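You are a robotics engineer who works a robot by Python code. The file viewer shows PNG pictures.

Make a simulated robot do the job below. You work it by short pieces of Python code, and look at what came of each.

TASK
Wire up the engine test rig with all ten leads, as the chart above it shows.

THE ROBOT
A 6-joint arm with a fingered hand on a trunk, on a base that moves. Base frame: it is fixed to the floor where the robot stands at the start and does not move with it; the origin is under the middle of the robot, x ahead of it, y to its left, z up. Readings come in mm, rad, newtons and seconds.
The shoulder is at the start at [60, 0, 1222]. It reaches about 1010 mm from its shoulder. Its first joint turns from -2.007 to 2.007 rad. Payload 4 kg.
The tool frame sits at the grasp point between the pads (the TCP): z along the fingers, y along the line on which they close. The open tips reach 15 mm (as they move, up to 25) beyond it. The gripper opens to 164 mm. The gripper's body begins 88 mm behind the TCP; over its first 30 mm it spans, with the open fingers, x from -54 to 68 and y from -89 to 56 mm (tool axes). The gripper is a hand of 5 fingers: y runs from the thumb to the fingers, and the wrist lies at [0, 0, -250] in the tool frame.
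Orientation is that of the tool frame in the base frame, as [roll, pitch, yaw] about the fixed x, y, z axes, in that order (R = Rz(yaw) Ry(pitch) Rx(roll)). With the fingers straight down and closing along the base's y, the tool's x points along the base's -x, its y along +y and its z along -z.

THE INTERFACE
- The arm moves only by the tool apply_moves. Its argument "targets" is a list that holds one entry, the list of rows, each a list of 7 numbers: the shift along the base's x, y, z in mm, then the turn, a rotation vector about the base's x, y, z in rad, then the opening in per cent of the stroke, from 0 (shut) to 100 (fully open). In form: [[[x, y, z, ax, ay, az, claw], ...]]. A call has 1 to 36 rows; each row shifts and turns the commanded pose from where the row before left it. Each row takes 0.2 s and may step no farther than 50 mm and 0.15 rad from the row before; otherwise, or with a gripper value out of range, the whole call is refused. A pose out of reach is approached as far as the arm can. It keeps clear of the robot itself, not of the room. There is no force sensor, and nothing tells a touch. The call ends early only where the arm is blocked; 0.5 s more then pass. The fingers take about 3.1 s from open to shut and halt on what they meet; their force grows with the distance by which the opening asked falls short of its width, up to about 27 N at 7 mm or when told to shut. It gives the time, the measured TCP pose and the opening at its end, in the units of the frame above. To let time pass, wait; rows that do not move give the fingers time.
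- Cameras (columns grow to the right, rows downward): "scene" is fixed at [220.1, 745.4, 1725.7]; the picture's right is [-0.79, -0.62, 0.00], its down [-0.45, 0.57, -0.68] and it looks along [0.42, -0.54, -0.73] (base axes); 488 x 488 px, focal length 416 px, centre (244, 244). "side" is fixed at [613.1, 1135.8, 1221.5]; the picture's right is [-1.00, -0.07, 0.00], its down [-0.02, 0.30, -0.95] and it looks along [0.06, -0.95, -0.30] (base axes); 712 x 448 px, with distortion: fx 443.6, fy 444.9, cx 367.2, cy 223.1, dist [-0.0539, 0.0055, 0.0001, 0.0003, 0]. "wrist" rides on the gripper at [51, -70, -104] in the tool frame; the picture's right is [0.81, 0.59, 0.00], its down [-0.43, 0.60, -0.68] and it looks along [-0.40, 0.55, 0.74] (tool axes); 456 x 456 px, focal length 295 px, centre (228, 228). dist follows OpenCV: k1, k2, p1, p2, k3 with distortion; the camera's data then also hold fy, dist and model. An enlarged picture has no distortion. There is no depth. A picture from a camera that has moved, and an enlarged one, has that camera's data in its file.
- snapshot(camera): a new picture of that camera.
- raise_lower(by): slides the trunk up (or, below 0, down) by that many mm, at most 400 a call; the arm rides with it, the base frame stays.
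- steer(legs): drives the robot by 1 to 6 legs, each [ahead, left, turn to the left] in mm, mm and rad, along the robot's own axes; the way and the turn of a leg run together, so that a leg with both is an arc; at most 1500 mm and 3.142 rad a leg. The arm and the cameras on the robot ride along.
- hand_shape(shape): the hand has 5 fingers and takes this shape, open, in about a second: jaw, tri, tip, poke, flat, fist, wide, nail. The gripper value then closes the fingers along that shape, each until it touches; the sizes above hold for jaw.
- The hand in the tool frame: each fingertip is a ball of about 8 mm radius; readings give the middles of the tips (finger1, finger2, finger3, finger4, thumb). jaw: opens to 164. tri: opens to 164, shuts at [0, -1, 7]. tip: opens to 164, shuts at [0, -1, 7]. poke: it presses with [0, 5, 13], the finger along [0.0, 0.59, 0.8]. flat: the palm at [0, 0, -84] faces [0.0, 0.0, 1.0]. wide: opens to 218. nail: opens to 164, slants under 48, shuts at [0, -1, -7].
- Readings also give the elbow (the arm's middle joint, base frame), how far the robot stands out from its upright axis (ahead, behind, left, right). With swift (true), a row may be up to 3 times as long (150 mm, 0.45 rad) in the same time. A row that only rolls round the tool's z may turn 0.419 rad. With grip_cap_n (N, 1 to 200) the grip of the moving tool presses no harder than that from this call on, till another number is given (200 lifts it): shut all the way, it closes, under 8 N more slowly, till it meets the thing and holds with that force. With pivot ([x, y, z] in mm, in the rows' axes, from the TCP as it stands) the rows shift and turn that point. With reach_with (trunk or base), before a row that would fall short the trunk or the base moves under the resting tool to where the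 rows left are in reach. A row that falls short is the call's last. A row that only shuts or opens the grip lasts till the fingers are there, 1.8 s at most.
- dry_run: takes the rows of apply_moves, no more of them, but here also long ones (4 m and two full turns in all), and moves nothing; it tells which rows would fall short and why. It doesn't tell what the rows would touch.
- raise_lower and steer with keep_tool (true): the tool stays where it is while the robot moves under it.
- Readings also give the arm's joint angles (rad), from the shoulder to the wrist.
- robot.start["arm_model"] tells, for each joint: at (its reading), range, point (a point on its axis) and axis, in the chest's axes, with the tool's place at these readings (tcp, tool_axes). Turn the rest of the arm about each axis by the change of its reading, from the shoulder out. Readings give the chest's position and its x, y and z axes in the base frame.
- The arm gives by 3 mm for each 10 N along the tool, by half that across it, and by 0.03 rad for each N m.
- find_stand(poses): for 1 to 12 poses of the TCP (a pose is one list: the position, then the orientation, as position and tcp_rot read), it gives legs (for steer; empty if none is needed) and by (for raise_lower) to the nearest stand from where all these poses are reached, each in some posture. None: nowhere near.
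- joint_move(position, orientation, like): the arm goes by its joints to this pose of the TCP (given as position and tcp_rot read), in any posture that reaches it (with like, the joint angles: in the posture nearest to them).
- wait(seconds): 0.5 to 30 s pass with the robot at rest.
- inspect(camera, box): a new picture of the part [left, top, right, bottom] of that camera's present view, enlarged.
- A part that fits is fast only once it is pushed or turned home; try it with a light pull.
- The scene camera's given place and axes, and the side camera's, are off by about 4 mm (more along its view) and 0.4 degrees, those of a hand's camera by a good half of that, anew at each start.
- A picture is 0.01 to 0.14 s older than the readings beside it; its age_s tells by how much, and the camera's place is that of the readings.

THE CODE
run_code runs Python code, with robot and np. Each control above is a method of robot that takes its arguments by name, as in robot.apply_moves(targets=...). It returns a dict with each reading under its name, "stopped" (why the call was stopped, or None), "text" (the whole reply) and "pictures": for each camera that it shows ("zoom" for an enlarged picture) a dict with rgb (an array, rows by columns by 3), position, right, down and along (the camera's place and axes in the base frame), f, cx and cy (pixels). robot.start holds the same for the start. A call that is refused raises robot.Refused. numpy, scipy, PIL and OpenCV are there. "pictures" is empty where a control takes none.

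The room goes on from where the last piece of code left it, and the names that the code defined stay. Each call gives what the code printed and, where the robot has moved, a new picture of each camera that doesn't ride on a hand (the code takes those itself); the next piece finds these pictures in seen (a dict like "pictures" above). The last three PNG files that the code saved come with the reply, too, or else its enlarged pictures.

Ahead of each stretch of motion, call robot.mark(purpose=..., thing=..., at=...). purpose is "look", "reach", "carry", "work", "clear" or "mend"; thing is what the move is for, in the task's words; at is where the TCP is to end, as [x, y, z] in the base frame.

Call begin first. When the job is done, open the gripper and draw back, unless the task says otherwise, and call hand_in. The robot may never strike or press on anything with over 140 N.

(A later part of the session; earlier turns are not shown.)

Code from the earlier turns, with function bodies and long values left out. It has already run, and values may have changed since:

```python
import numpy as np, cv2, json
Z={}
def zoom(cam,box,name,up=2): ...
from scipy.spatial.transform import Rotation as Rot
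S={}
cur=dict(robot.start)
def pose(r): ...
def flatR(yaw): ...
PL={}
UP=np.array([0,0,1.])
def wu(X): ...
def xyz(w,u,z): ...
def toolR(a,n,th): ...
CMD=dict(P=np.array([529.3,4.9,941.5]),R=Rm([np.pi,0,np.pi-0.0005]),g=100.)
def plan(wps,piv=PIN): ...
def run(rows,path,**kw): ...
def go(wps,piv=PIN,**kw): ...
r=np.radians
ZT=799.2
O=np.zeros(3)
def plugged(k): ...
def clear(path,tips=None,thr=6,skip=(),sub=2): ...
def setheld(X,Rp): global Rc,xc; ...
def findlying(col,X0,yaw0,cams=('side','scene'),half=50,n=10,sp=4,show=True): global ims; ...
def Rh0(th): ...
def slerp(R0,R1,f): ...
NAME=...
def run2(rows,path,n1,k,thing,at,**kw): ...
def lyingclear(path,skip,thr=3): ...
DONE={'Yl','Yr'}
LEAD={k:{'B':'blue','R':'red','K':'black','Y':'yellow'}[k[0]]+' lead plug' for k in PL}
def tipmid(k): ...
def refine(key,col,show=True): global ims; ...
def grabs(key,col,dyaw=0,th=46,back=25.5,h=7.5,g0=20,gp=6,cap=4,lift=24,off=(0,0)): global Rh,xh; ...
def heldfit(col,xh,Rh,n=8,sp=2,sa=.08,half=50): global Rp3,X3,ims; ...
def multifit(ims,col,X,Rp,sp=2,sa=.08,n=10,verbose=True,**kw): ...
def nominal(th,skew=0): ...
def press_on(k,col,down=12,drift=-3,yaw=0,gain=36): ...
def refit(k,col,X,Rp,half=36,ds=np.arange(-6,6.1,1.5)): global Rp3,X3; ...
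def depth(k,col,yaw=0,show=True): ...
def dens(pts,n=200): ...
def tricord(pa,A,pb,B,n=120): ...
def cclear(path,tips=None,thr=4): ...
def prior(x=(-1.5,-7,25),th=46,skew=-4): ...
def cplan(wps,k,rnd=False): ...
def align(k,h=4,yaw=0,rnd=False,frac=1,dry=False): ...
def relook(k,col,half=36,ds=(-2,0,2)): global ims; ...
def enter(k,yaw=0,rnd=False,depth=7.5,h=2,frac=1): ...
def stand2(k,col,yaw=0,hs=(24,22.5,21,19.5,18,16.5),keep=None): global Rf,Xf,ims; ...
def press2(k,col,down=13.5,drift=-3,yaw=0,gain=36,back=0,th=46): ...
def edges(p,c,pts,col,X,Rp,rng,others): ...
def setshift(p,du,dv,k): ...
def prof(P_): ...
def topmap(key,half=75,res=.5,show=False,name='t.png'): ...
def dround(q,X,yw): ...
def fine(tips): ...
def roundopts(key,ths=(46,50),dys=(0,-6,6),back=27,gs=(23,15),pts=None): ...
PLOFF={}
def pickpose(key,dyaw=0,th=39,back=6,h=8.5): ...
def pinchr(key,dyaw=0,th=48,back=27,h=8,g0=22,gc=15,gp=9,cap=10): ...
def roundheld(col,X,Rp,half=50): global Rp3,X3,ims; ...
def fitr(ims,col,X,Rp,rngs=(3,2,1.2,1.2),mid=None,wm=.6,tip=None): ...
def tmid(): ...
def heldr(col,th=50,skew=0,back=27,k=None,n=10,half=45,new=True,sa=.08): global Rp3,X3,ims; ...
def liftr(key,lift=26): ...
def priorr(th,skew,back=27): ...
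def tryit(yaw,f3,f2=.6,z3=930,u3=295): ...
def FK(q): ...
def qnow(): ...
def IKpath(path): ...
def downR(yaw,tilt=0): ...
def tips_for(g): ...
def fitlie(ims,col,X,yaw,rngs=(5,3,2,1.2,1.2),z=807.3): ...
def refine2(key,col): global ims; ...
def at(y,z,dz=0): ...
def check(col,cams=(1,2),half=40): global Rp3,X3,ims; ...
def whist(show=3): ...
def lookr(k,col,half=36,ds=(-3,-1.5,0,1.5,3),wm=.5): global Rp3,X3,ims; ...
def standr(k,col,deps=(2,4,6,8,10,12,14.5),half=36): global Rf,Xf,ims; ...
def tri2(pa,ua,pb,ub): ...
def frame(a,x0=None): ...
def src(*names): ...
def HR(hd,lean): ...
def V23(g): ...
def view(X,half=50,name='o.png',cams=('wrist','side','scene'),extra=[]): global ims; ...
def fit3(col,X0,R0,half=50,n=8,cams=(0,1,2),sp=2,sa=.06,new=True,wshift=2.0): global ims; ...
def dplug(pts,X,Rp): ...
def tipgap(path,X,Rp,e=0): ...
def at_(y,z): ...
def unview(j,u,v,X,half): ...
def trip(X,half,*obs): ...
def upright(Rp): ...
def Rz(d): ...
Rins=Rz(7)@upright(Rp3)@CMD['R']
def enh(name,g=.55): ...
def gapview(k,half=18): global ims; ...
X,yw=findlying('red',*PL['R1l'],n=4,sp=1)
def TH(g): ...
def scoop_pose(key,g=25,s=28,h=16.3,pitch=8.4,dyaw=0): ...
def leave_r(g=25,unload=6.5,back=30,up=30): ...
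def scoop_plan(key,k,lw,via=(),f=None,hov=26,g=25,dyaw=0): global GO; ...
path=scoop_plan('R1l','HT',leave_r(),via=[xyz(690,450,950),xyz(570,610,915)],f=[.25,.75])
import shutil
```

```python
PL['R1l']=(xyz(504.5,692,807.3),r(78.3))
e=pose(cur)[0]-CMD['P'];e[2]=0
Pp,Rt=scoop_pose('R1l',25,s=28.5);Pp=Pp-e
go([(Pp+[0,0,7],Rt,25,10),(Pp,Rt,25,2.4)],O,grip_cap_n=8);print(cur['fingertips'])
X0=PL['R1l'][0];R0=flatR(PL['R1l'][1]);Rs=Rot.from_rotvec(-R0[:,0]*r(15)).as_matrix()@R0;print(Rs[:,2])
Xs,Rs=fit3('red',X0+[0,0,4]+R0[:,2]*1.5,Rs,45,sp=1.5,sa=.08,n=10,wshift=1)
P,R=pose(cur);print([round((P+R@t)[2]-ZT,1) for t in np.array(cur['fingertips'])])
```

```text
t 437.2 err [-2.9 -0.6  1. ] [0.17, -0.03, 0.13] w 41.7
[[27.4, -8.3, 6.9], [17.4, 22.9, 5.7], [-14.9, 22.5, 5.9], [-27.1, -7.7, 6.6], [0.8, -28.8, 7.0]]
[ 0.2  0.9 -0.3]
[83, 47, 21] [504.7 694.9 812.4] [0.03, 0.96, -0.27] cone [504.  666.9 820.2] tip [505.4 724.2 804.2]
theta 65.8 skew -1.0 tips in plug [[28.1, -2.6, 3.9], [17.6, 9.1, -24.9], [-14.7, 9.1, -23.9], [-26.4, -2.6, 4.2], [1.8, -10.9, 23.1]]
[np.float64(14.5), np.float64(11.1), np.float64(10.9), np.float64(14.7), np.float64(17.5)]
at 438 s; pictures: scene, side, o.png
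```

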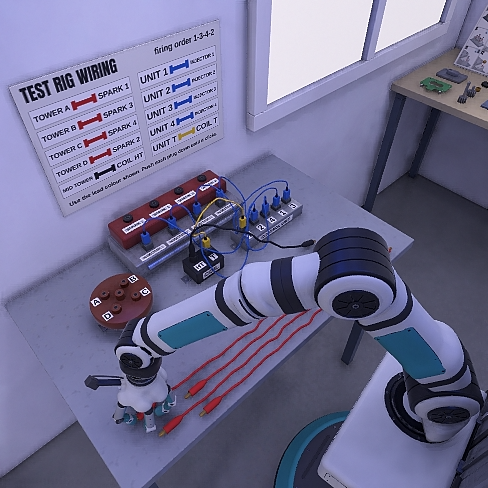

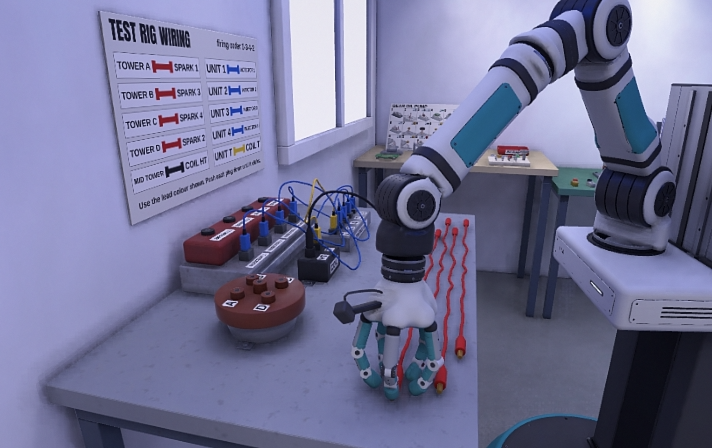

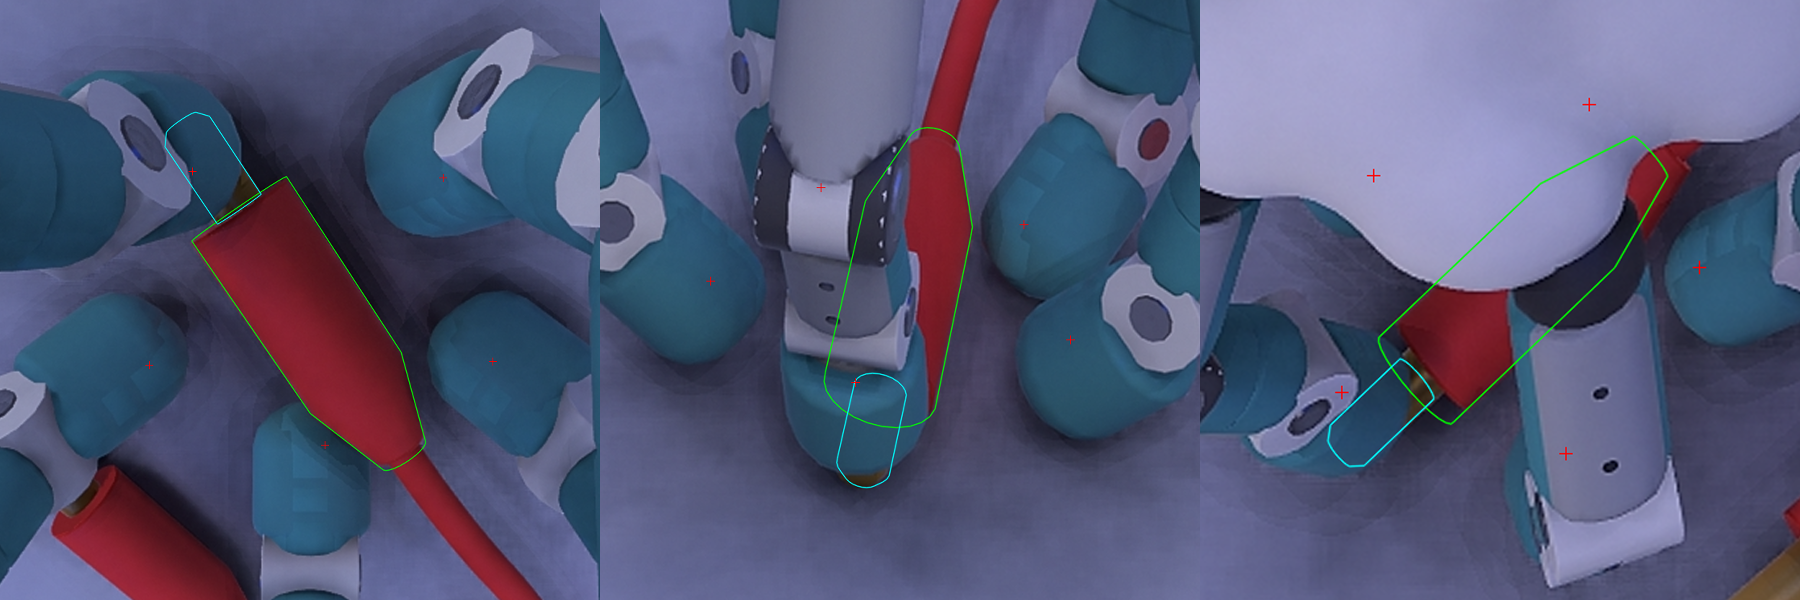

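```python
Pp2,Rt2=scoop_pose('R1l',17.5,s=25.5,h=16.3,pitch=11);Pp2=Pp2-e
go([(Pp2,Rt2,17.5,1.2),(None,None,17.5,2)],O);print(cur['fingertips'])
Xs,Rs=fit3('red',Xs-R0[:,2]*3,Rs,45,sp=1.5,sa=.05,n=10,wshift=0)
P,R=pose(cur);print([float(round((P+R@t)[2]-ZT,1)) for t in np.array(cur['fingertips'])])
```

```text
t 439.5 err [-3.4 -0.7 -0.6] [0.25, -0.11, -0.22] w 35.1
[[14.0, -5.2, 1.9], [13.4, 17.1, 4.2], [-12.2, 17.1, 3.9], [-14.7, -4.8, 1.7], [-0.1, -24.6, 6.3]]
[25, 31, 14] [504.5 695.7 811.2] [0.05, 0.97, -0.24] cone [503.1 667.6 818.1] tip [506.1 725.3 804. ]
theta 65.0 skew 0.0 tips in plug [[14.4, -6.0, 1.6], [13.8, 5.5, -17.6], [-11.8, 5.3, -17.7], [-14.3, -6.0, 1.2], [0.3, -10.2, 21.1]]
[17.5, 10.9, 11.1, 17.6, 16.9]
at 440 s; pictures: scene, side, o.png
```

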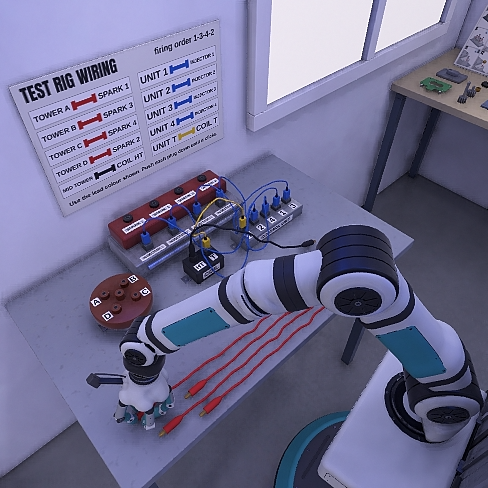

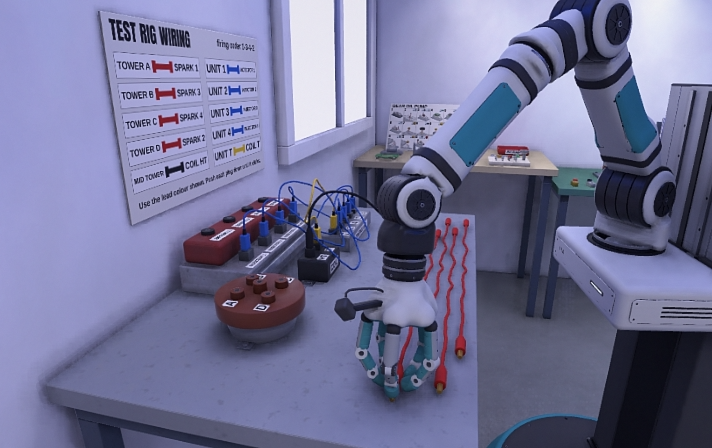

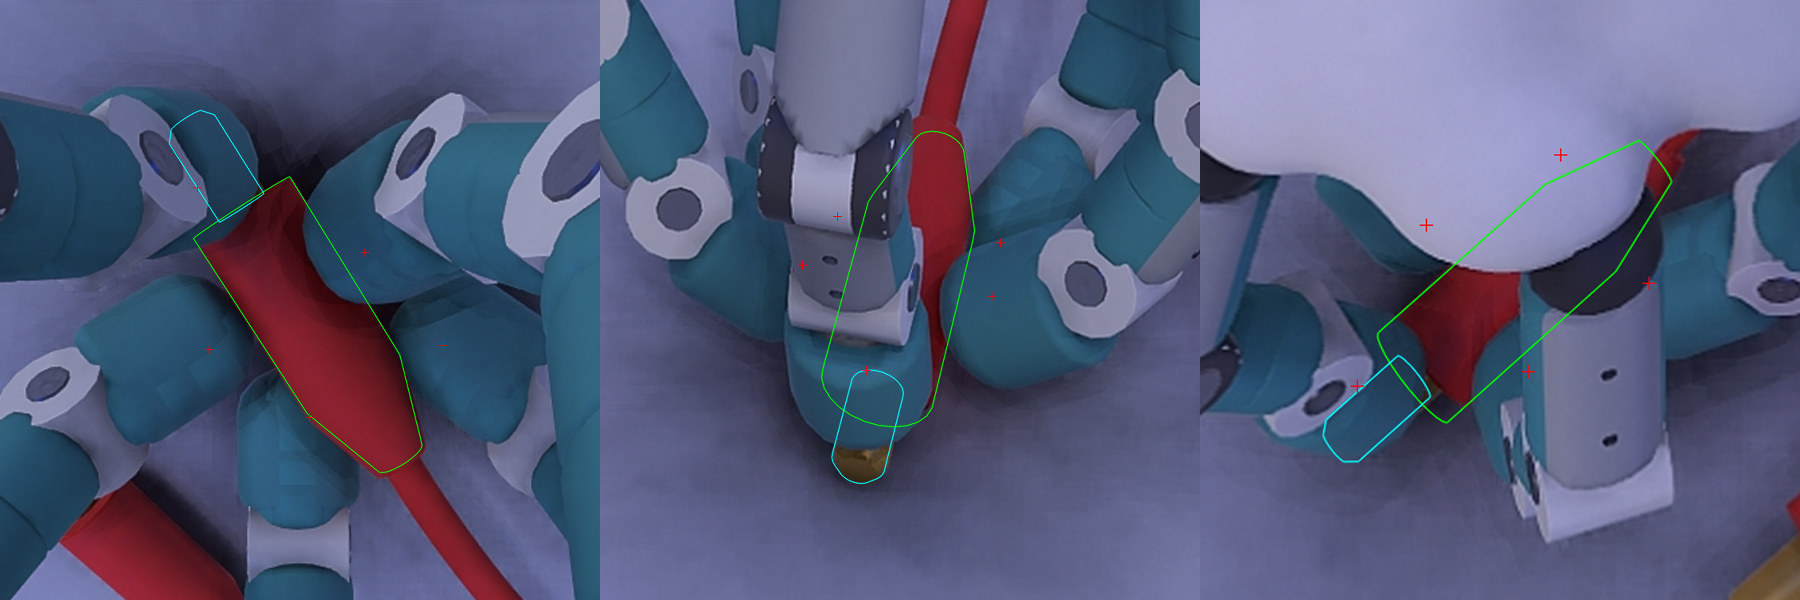

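```python
P,R=pose(cur);a0=flatR(PL['R1l'][1])[:,2];th_now=P+R@[0,-24.6,6.5];s_now=(th_now-PL['R1l'][0])@a0;print(s_now)
def sp_(key,g,s,h,pitch,e): 
    p,Rr=scoop_pose(key,g,s=s,h=h,pitch=pitch);return p-e,Rr,g
s1=s_now+4.5
wps=[(*sp_('R1l',23,s_now+1.5,18,10,e),3),(*sp_('R1l',23,s1,18.3,9.5,e),2),(*sp_('R1l',23,s1,16.2,9.5,e),2),(*sp_('R1l',20,s1,16.2,10,e),1.3),(None,None,20,2)]
go(wps,O);print(cur['fingertips'])
Xs,Rs=fit3('red',Xs,Rs,45,sp=1.5,sa=.05,n=10,wshift=0,cams=(0,1,2))
P,R=pose(cur);print([float(round((P+R@t)[2]-ZT,1)) for t in np.array(cur['fingertips'])])
```

```text
26.608005786436934
t 441.6 err [-3.1  0.4  0.2] [0.12, -0.02, -0.1] w 32.2
[[15.7, -5.3, 3.3], [12.5, 15.8, 5.4], [-12.5, 15.6, 4.3], [-15.0, -5.2, 3.4], [-0.6, -22.4, 5.4]]
[32, 28, 14] [503.6 695.9 813.4] [0.06, 0.94, -0.33] cone [501.7 668.6 823. ] tip [505.6 724.7 803.4]
theta 60.7 skew 1.1 tips in plug [[17.0, -5.0, 7.0], [14.1, 7.1, -10.4], [-10.9, 6.1, -11.3], [-13.7, -4.9, 6.4], [0.4, -11.6, 22.6]]
[16.8, 11.0, 12.1, 16.7, 17.7]
at 442 s; pictures: scene, side, o.png
```

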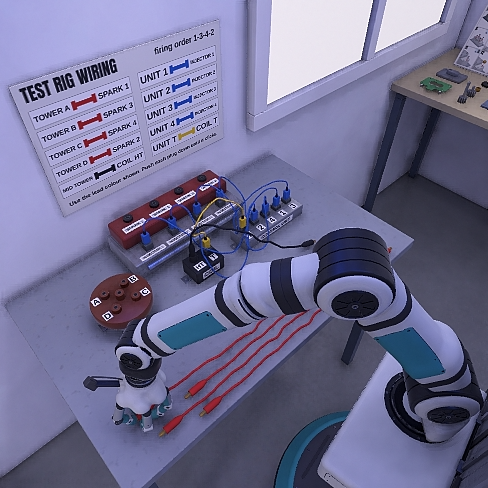

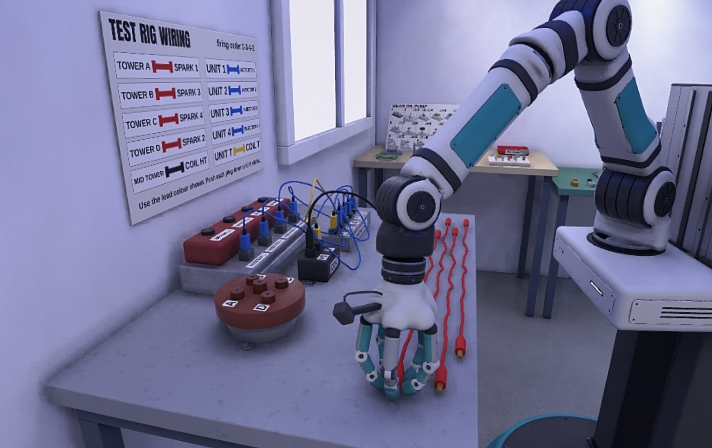

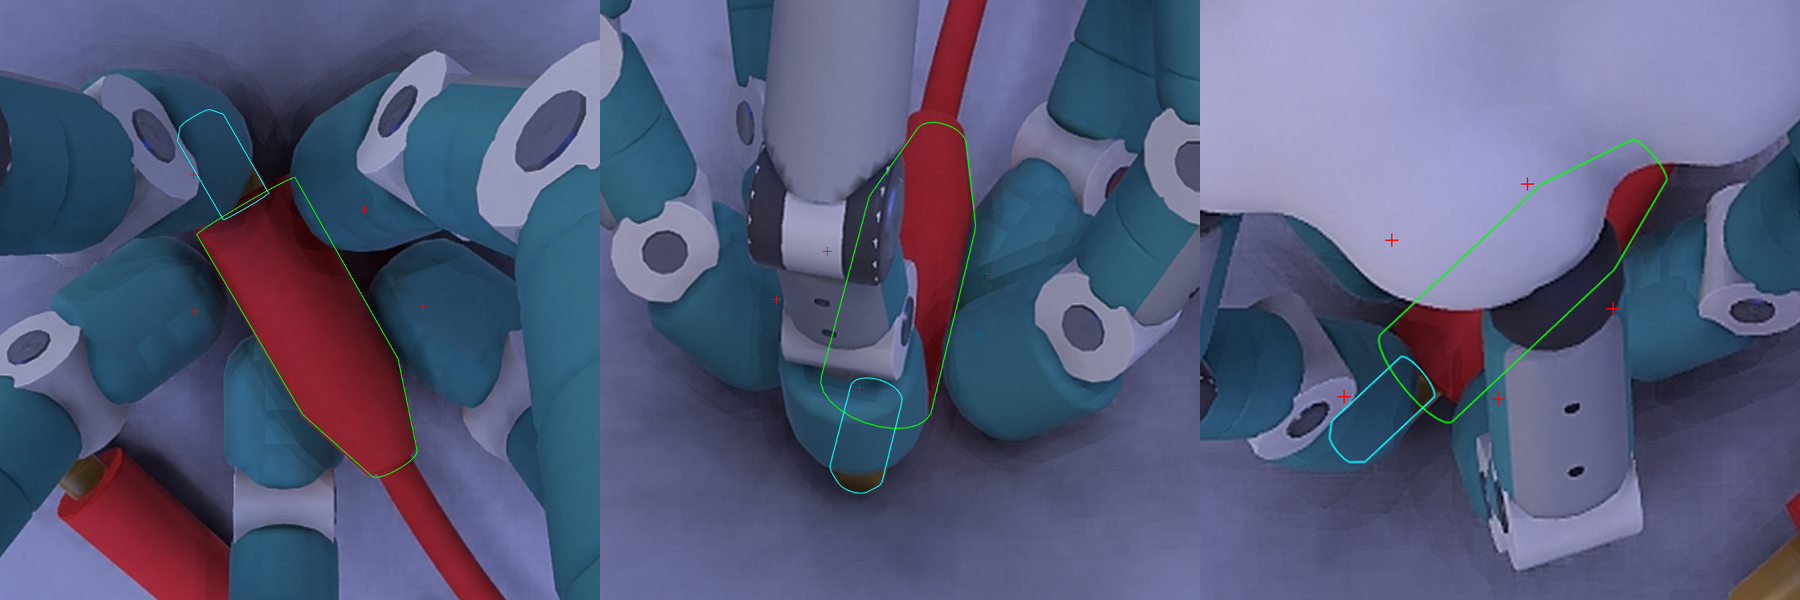

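```python
m23=np.array([0,15.7,5]);Q=CMD['P']+CMD['R']@m23
R1=toolR(a0,-UP,r(90-19))
go([(Q+[0,0,3]+a0*1.0,R1,20,1.5)],m23,grip_cap_n=1);print(cur['fingertips'])
Xs,Rs=fit3('red',Xs+[0,0,2],Rs,45,sp=2,sa=.08,n=10,wshift=0,cams=(0,1,2))
P,R=pose(cur);print([float(round((P+R@t)[2]-ZT,1)) for t in np.array(cur['fingertips'])])
```

```text
t 442.8 err [-3.7 -0.1 -0.8] [-0.18, -0.02, -0.33] w 34.0
[[22.5, -6.9, 5.5], [14.1, 19.1, 6.8], [-13.6, 18.9, 5.6], [-22.1, -6.8, 6.1], [-0.7, -24.3, 6.2]]
[58, 29, 52] [504.9 693.9 815.2] [0.06, 0.99, -0.16] cone [503.3 665.3 819.7] tip [506.6 724.  810.4]
theta 62.2 skew 0.2 tips in plug [[22.0, -6.0, 10.6], [13.6, 7.3, -11.8], [-14.1, 6.2, -12.3], [-22.6, -5.4, 10.7], [-1.3, -13.4, 26.3]]
[20.2, 10.6, 11.8, 19.6, 25.2]
at 443 s; pictures: scene, side, o.png
```

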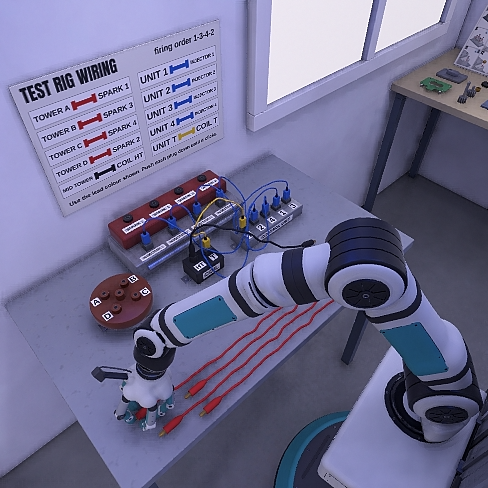

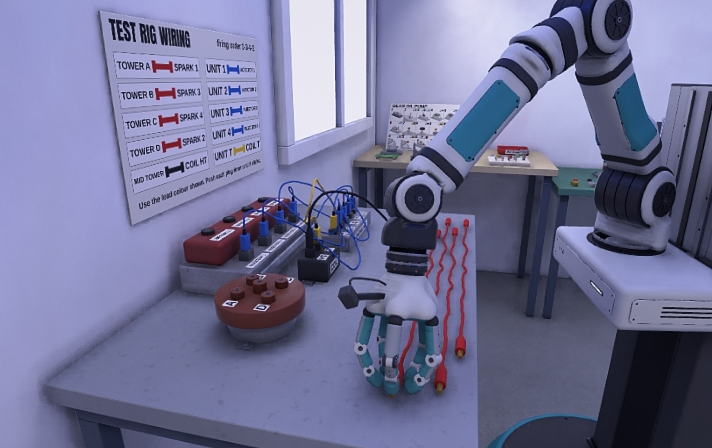

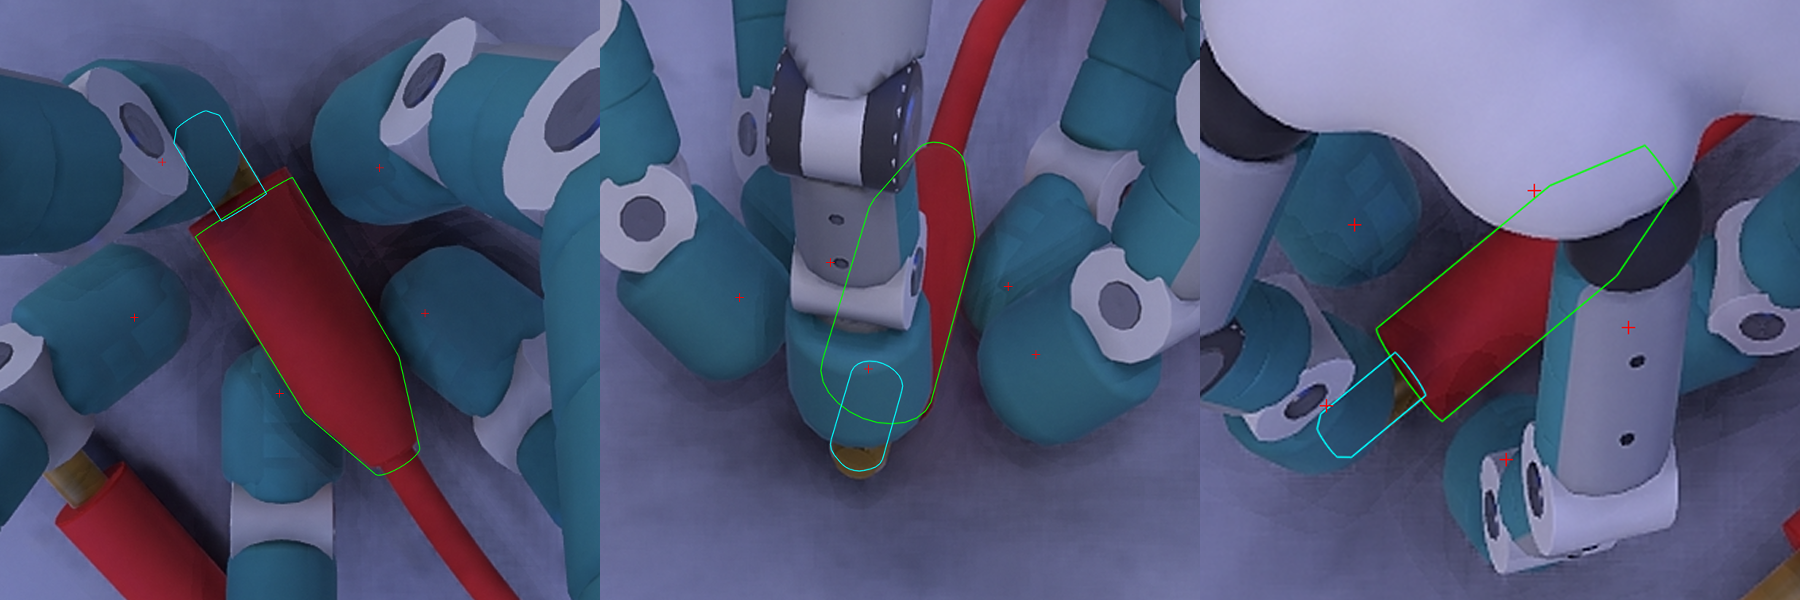

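```python
Q=CMD['P']+CMD['R']@V23(20)
R1=toolR(a0,-UP,r(54))
go([(Q+[0,0,-1]-a0*5,R1,20,1.7)],V23(20));print(cur['fingertips'])
Xs,Rs=fit3('red',Xs-a0*5,Rs,45,sp=2,sa=.1,n=12,wshift=0,cams=(0,1,2))
P,R=pose(cur);print([float(round((P+R@t)[2]-ZT,1)) for t in np.array(cur['fingertips'])])
```

```text
t 444.0 err [-3.6 -0.9 -0.6] [0.01, 0.23, -0.27] w 32.5
[[23.3, -7.5, 7.5], [14.1, 19.1, 6.8], [-13.6, 18.9, 5.6], [-23.3, -6.8, 7.0], [0.4, -24.5, 7.3]]
[77, 45, 45] [504.5 688.5 819. ] [0.05, 1.0, 0.06] cone [503.  659.5 817.3] tip [506.  718.9 820.9]
theta 57.5 skew -0.1 tips in plug [[23.3, -4.7, 9.0], [14.0, 9.0, -13.8], [-13.7, 7.9, -14.2], [-23.3, -4.7, 8.3], [0.4, -13.9, 23.3]]
[24.9, 9.9, 11.1, 25.1, 35.2]
at 444 s; pictures: scene, side, o.png
```

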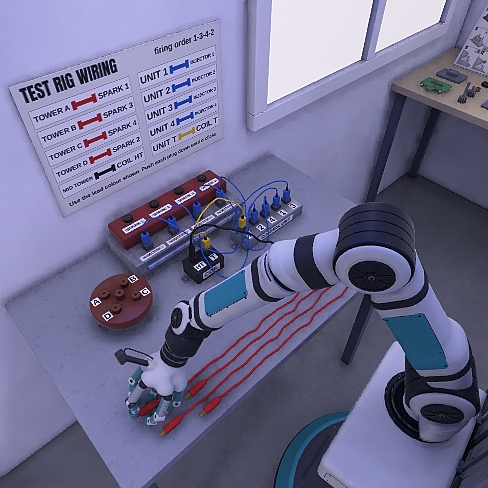

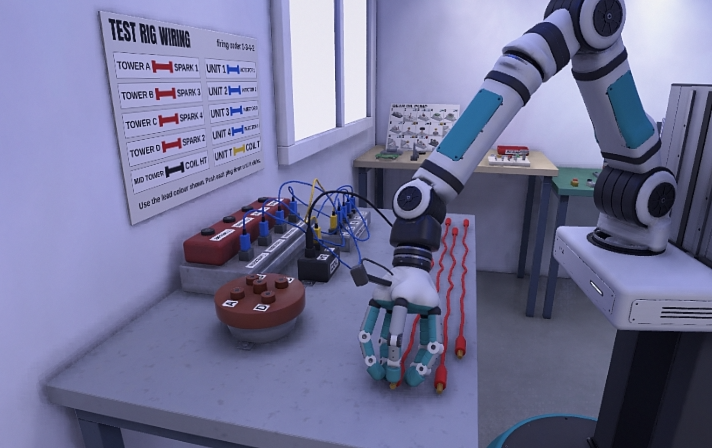

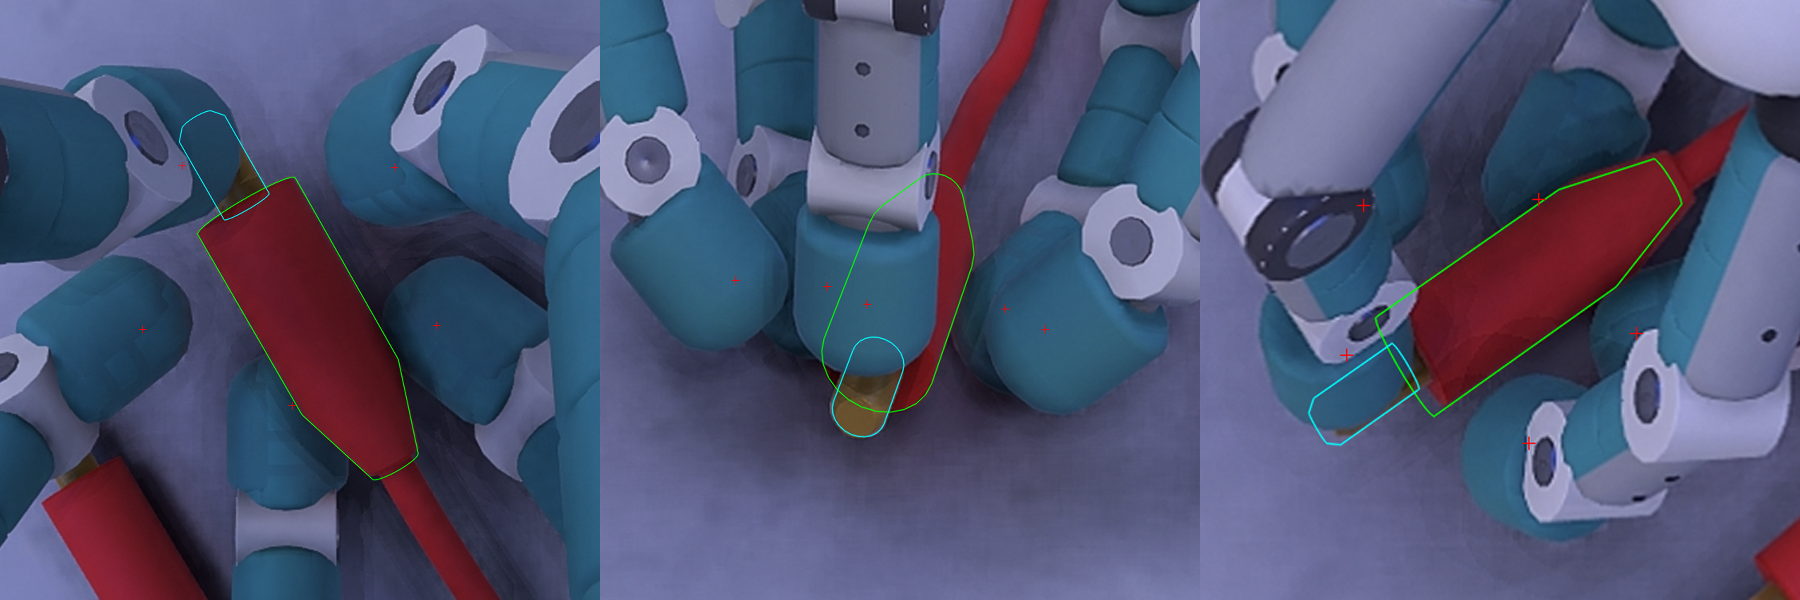

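```python
Q=CMD['P']+CMD['R']@V23(20)
R1=toolR(a0,-UP,r(40))
rows,path=plan([(Q+[0,0,0]-a0*4,R1,20,1.5)],V23(20));print(clear(path,None,4),lyingclear(path,['R1l']))
run(rows,path);print(cur['fingertips'])
Xs,Rs=fit3('red',Xs-a0*4,Rs,45,sp=2,sa=.1,n=12,wshift=0,cams=(0,1,2))
P,R=pose(cur);print([float(round((P+R@t)[2]-ZT,1)) for t in np.array(cur['fingertips'])])
```

```text
{'table/f2.5': (0.8, 2), 'table/f3.5': (0.8, 2)} {}
t 445.0 err [-4.  -0.2 -0.3] [0.09, 0.16, -0.33] w 32.6
[[23.3, -7.5, 7.5], [14.1, 19.1, 6.8], [-13.6, 18.9, 5.6], [-24.0, -6.9, 5.3], [0.4, -24.5, 7.3]]
[72, 39, 43] [504.8 682.5 818.5] [0.06, 0.99, 0.1] cone [502.9 653.7 815.7] tip [506.7 712.8 821.6]
theta 45.7 skew 0.6 tips in plug [[22.0, -10.1, 8.2], [13.0, 8.0, -11.4], [-14.7, 7.0, -12.4], [-25.3, -11.3, 5.7], [-1.0, -22.2, 20.0]]
[30.2, 10.2, 11.3, 31.3, 43.4]
at 445 s; pictures: scene, side, o.png
```

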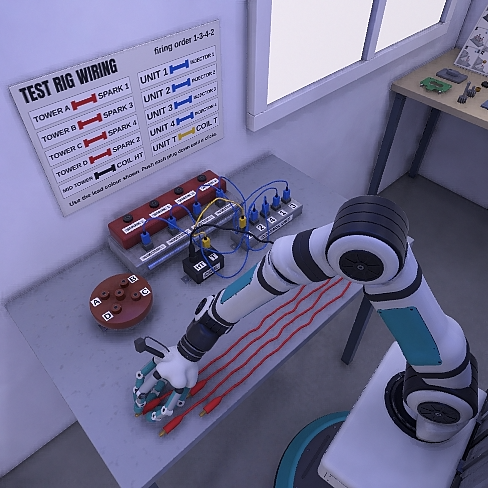

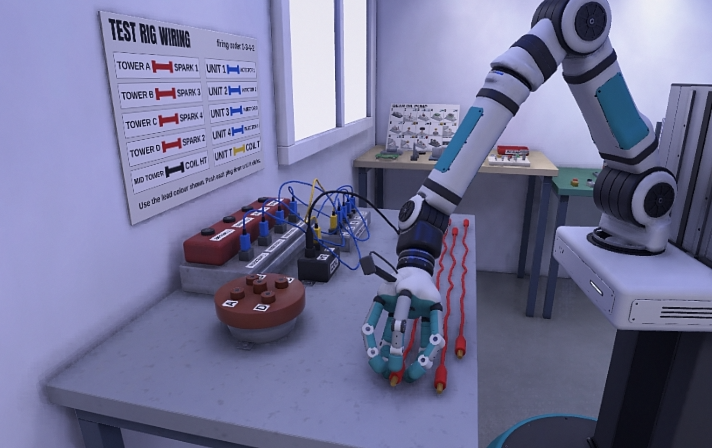

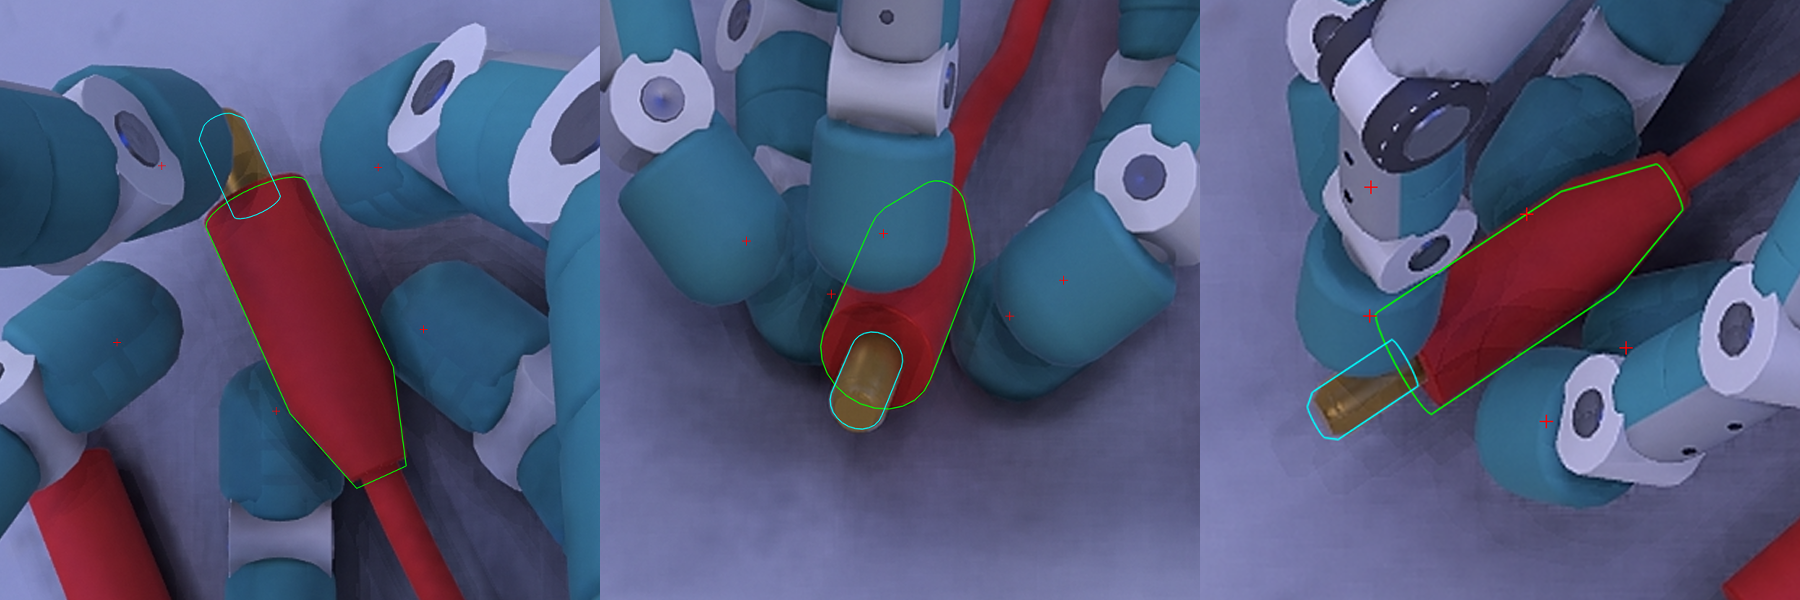

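```python
P0=CMD['P'].copy();yv=CMD['R'][:,1]
go([(P0+[0,0,2],None,15,5),(P0+[0,0,4],None,10,5),(None,None,5,5),(None,None,5,5)],O,grip_cap_n=14);print(cur['fingertips'])
robot.mark(purpose='carry',thing='red lead to TOWER A',at=(S['A']+[0,0,45]).round(0).tolist())
go([(CMD['P']+[0,0,20]+a0*6,toolR(a0,-UP,r(55)),None,11)],O);print(cur['fingertips'])
priorr(40,0,12);Xs,Rs=fit3('red',CMD['P']+CMD['R']@xc,CMD['R']@Rc,45,sp=2,sa=.12,n=14,wshift=0,cams=(0,1,2))
```

```text
t 446.3 err [-3.5 -1.8 -0.2] [0.09, 0.16, -0.22] w 24.1
[[12.0, -4.9, 3.0], [10.7, 11.9, 4.3], [-11.0, 12.7, 3.9], [-12.7, -5.2, 2.8], [0.3, -13.4, 3.0]]
t 447.2 err [-3.6 -0.7 -0.4] [0.28, 0.0, -0.33] w 23.5
[[12.0, -4.9, 3.0], [10.2, 11.6, 4.2], [-11.0, 12.7, 3.9], [-12.7, -5.2, 2.8], [0.7, -13.8, 3.2]]
[14, 69, 43] [503.6 686.5 844.3] [0.04, 0.85, -0.52] cone [502.6 661.8 859.4] tip [504.8 712.5 828.4]
theta 23.3 skew -0.4 tips in plug [[12.6, -9.2, -1.4], [10.8, 6.5, -6.8], [-10.4, 7.4, -7.4], [-12.1, -9.5, -1.3], [1.3, -17.3, 2.4]]
at 449 s; pictures: scene, side, o.png
```

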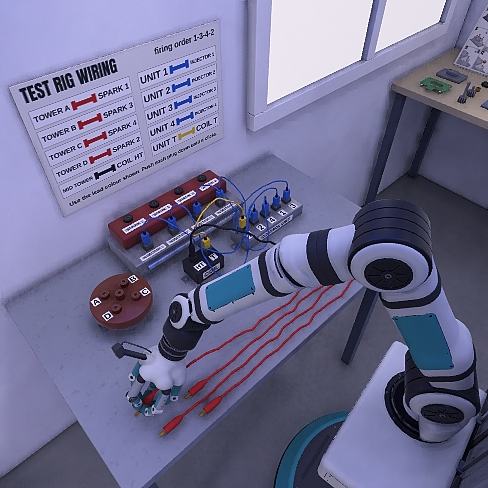

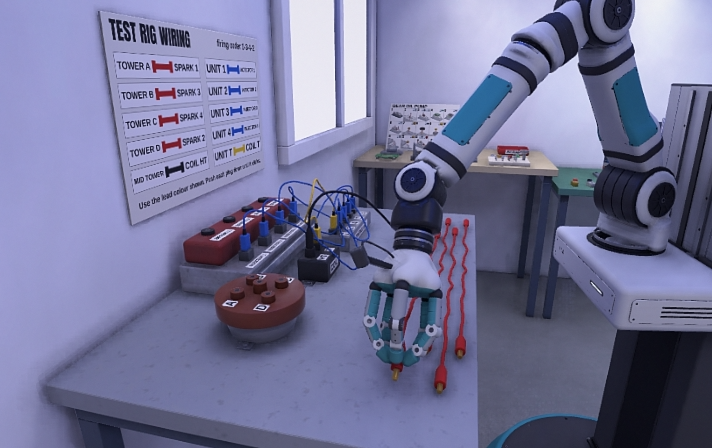

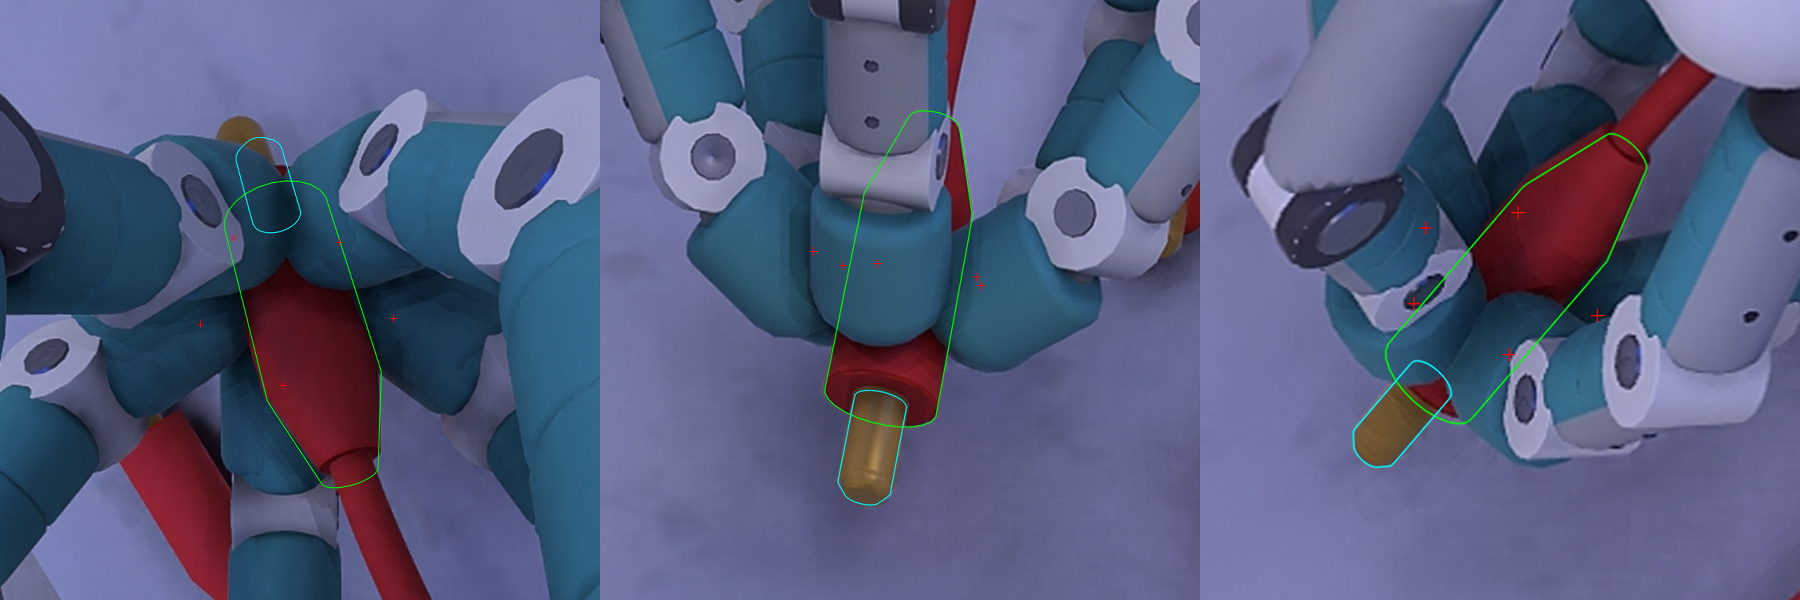

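```python
def heading(R): y=wu(R[:,1]);return np.degrees(np.arctan2(y[1],y[0]))
def Rins_for(hd):
    Rr=upright(CMD['R']@Rc)@CMD['R'];return Rz(hd-heading(Rr))@Rr
def carry(k,hd,via,f=None,h=8,v=32,pre=None):
    global k_,Rins
    Rins=Rins_for(hd);f=f or [(i+1)/(len(via)+.6) for i in range(len(via))]
    pre=S[k]+[0,0,h+16]-10*(lambda d:d/np.linalg.norm(d))((S[k]-via[-1])*[1,1,0]) if pre is None else pre
    wps=[(p,slerp(CMD['R'],Rins,ff),None,v) for p,ff in zip(via,f)]+[(pre,Rins,None,v*.7),(S[k]+[0,0,h],Rins,None,10)]
    return cplan(wps,k,True)
X3,Rp3=Xs+Rs[:,2]*1.0-Rs[:,1]*1.0,Rs;setheld(X3,Rp3)
rows,path=carry('A',-60,[xyz(560,700,880),xyz(700,660,915)]);print(np.degrees(IKpath(path)[[0,-1]]).round(0))
run(rows,path);print(cur['fingertips']);DONE.add('R1l')
lookr('A','red')
```

```text
16 rows; path {} {} | home {}
would fall short: row 10, 11, 12, 13, 14 (row 10: joint 5 at its end (1 is at the shoulder); short by 10.0 mm and 0.035 rad; the last pose is in reach with the trunk moved by 150.0 mm; with reach_with the robot looks for a place from which the rows are in reach)
fingertips at the last pose, as now bent (base frame): [[887.0, 489.0, 921.0], [890.0, 473.0, 927.0], [872.0, 466.0, 928.0], [864.0, 480.0, 921.0], [874.0, 490.0, 917.0]]
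[[-24.  23. 109.  41.  37.  91.]
 [-24.  73.  12. -24.  94.  90.]]
t 455.6 err [-80.   51.8  25.3] [12.57, 0.34, -6.34] w 23.5
[[11.1, -4.7, 3.1], [8.9, 12.1, 3.1], [-10.2, 12.0, 3.7], [-12.6, -5.3, 3.1], [0.2, -11.9, 2.6]]
wrist [-0.2 -3.9] 0.14; side [ 0.  -0.1] 0.21; scene no socket; 
[7, 4, 0] [ 6.8 -2.6 -0.5] | [12, 2, 0] [ 6.8 -4.5 -1.8] | [9, 2, 0] [ 6.4 -3.7 -0.8] | [12, 2, 0] [ 6.8 -4.3 -1.4] | [10, 2, 0] [ 5.6 -5.1 -0.6] | 
in hand [58.1 82.1 64.7] theta 31.3 skew 6.1 width axis [0.99, 0.06, -0.09] tips in plug [[-47.2, -91.8, -21.4], [-66.2, -91.6, -22.8], [-57.1, -112.6, -10.3]]
tip-socket (w,u,z) [ 6.8 -4.5 -1.8] lean w,u deg [ 1.  21.5]
at 457 s; pictures: scene, side, o.png
```

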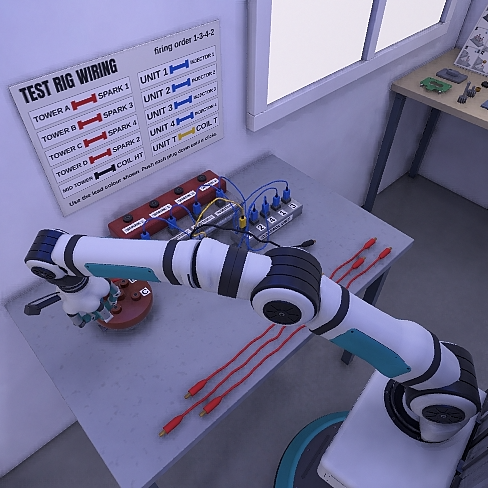

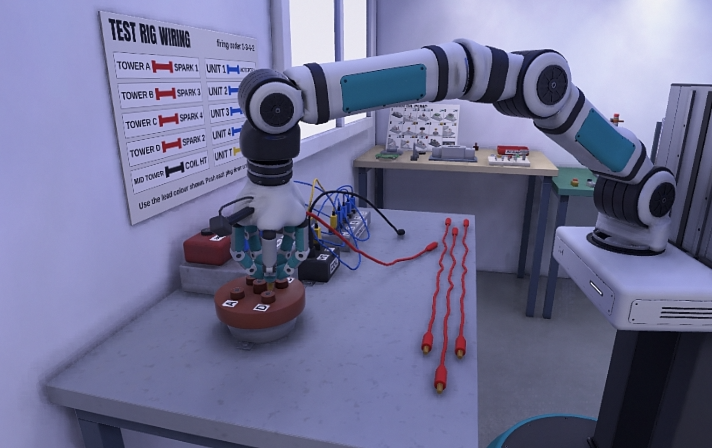

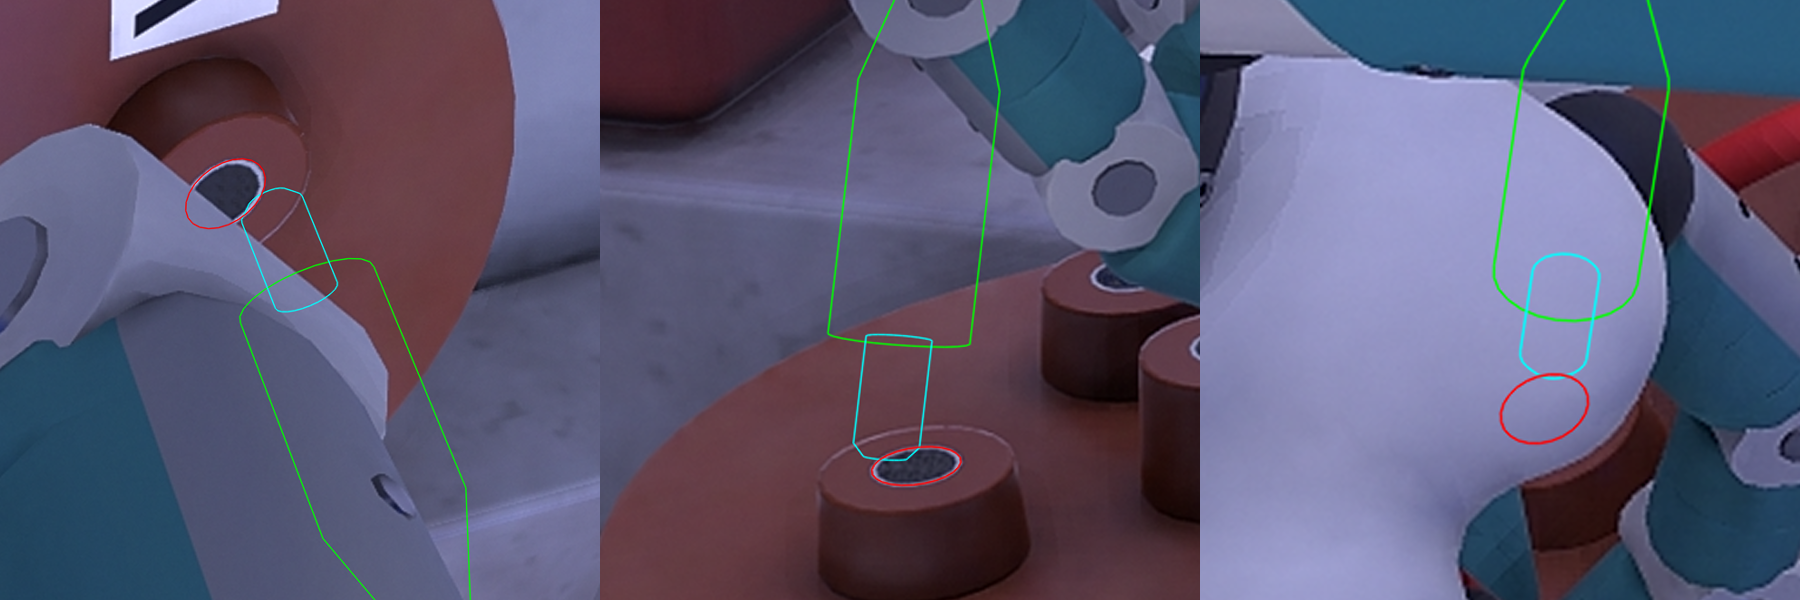

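```python
print(cur['text']);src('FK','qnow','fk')
for j in robot.start['arm_model']['joints'] if 'joints' in robot.start['arm_model'] else [robot.start['arm_model']]: print(j)
P,R=pose(cur);print([ (i,(P-p[0]).round(1).tolist(),round(np.degrees(Rot.from_matrix(R@p[1].T).magnitude()),1)) for i,p in enumerate(path) if 7<=i<=10])
```

```text
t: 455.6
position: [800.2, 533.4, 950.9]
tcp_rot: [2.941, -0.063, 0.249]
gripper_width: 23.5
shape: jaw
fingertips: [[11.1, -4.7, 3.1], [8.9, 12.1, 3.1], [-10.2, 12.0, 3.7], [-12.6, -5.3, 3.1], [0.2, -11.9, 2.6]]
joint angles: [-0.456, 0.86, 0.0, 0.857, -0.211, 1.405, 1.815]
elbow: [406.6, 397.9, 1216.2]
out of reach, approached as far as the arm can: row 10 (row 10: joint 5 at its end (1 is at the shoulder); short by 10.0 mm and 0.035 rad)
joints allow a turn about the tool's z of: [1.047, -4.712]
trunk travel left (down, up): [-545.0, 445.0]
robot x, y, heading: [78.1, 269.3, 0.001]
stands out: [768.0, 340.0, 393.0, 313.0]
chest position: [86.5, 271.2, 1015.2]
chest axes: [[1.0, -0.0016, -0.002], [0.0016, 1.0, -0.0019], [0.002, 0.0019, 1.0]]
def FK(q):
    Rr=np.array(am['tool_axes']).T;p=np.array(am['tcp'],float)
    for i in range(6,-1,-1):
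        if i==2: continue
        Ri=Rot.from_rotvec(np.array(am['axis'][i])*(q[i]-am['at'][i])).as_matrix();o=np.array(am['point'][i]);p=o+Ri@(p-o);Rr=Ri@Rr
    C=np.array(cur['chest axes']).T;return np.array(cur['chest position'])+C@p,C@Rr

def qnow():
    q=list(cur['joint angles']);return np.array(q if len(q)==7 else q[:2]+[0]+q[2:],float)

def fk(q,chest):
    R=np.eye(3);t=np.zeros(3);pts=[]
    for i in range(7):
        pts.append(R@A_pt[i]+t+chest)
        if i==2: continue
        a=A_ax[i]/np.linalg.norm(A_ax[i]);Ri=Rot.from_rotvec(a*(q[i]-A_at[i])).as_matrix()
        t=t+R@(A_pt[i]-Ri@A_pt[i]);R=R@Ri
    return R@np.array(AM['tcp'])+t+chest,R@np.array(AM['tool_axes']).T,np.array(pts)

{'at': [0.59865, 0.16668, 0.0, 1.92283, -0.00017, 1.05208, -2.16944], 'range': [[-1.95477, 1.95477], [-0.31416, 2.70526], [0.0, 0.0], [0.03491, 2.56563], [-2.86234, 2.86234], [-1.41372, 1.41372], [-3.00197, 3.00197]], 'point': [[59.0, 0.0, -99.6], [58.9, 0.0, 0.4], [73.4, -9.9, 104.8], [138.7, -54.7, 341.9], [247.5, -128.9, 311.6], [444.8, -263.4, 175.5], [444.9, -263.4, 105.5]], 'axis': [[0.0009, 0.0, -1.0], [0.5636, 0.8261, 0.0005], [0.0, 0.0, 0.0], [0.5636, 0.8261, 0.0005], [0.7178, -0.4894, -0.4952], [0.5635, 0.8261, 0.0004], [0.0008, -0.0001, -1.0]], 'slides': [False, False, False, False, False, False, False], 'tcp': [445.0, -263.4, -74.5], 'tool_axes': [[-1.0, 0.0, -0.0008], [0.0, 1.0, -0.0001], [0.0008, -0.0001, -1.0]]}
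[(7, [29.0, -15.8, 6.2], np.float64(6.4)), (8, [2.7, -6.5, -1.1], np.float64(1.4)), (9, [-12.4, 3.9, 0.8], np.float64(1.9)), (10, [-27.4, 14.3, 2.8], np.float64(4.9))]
at 457 s; pictures: none, as the robot has not moved
```

```python
zoom('side',[440,180,712,448],'sA');zoom('scene',[240,280,448,488],'sB')
Z['sA']['cam']='side';Z['sB']['cam']='scene'
print(Z['sA']['rgb'].shape,Z['sB']['rgb'].shape)
```

```text
(449, 712, 3) (488, 488, 3)
at 462 s; pictures: sA.png, sB.png
```

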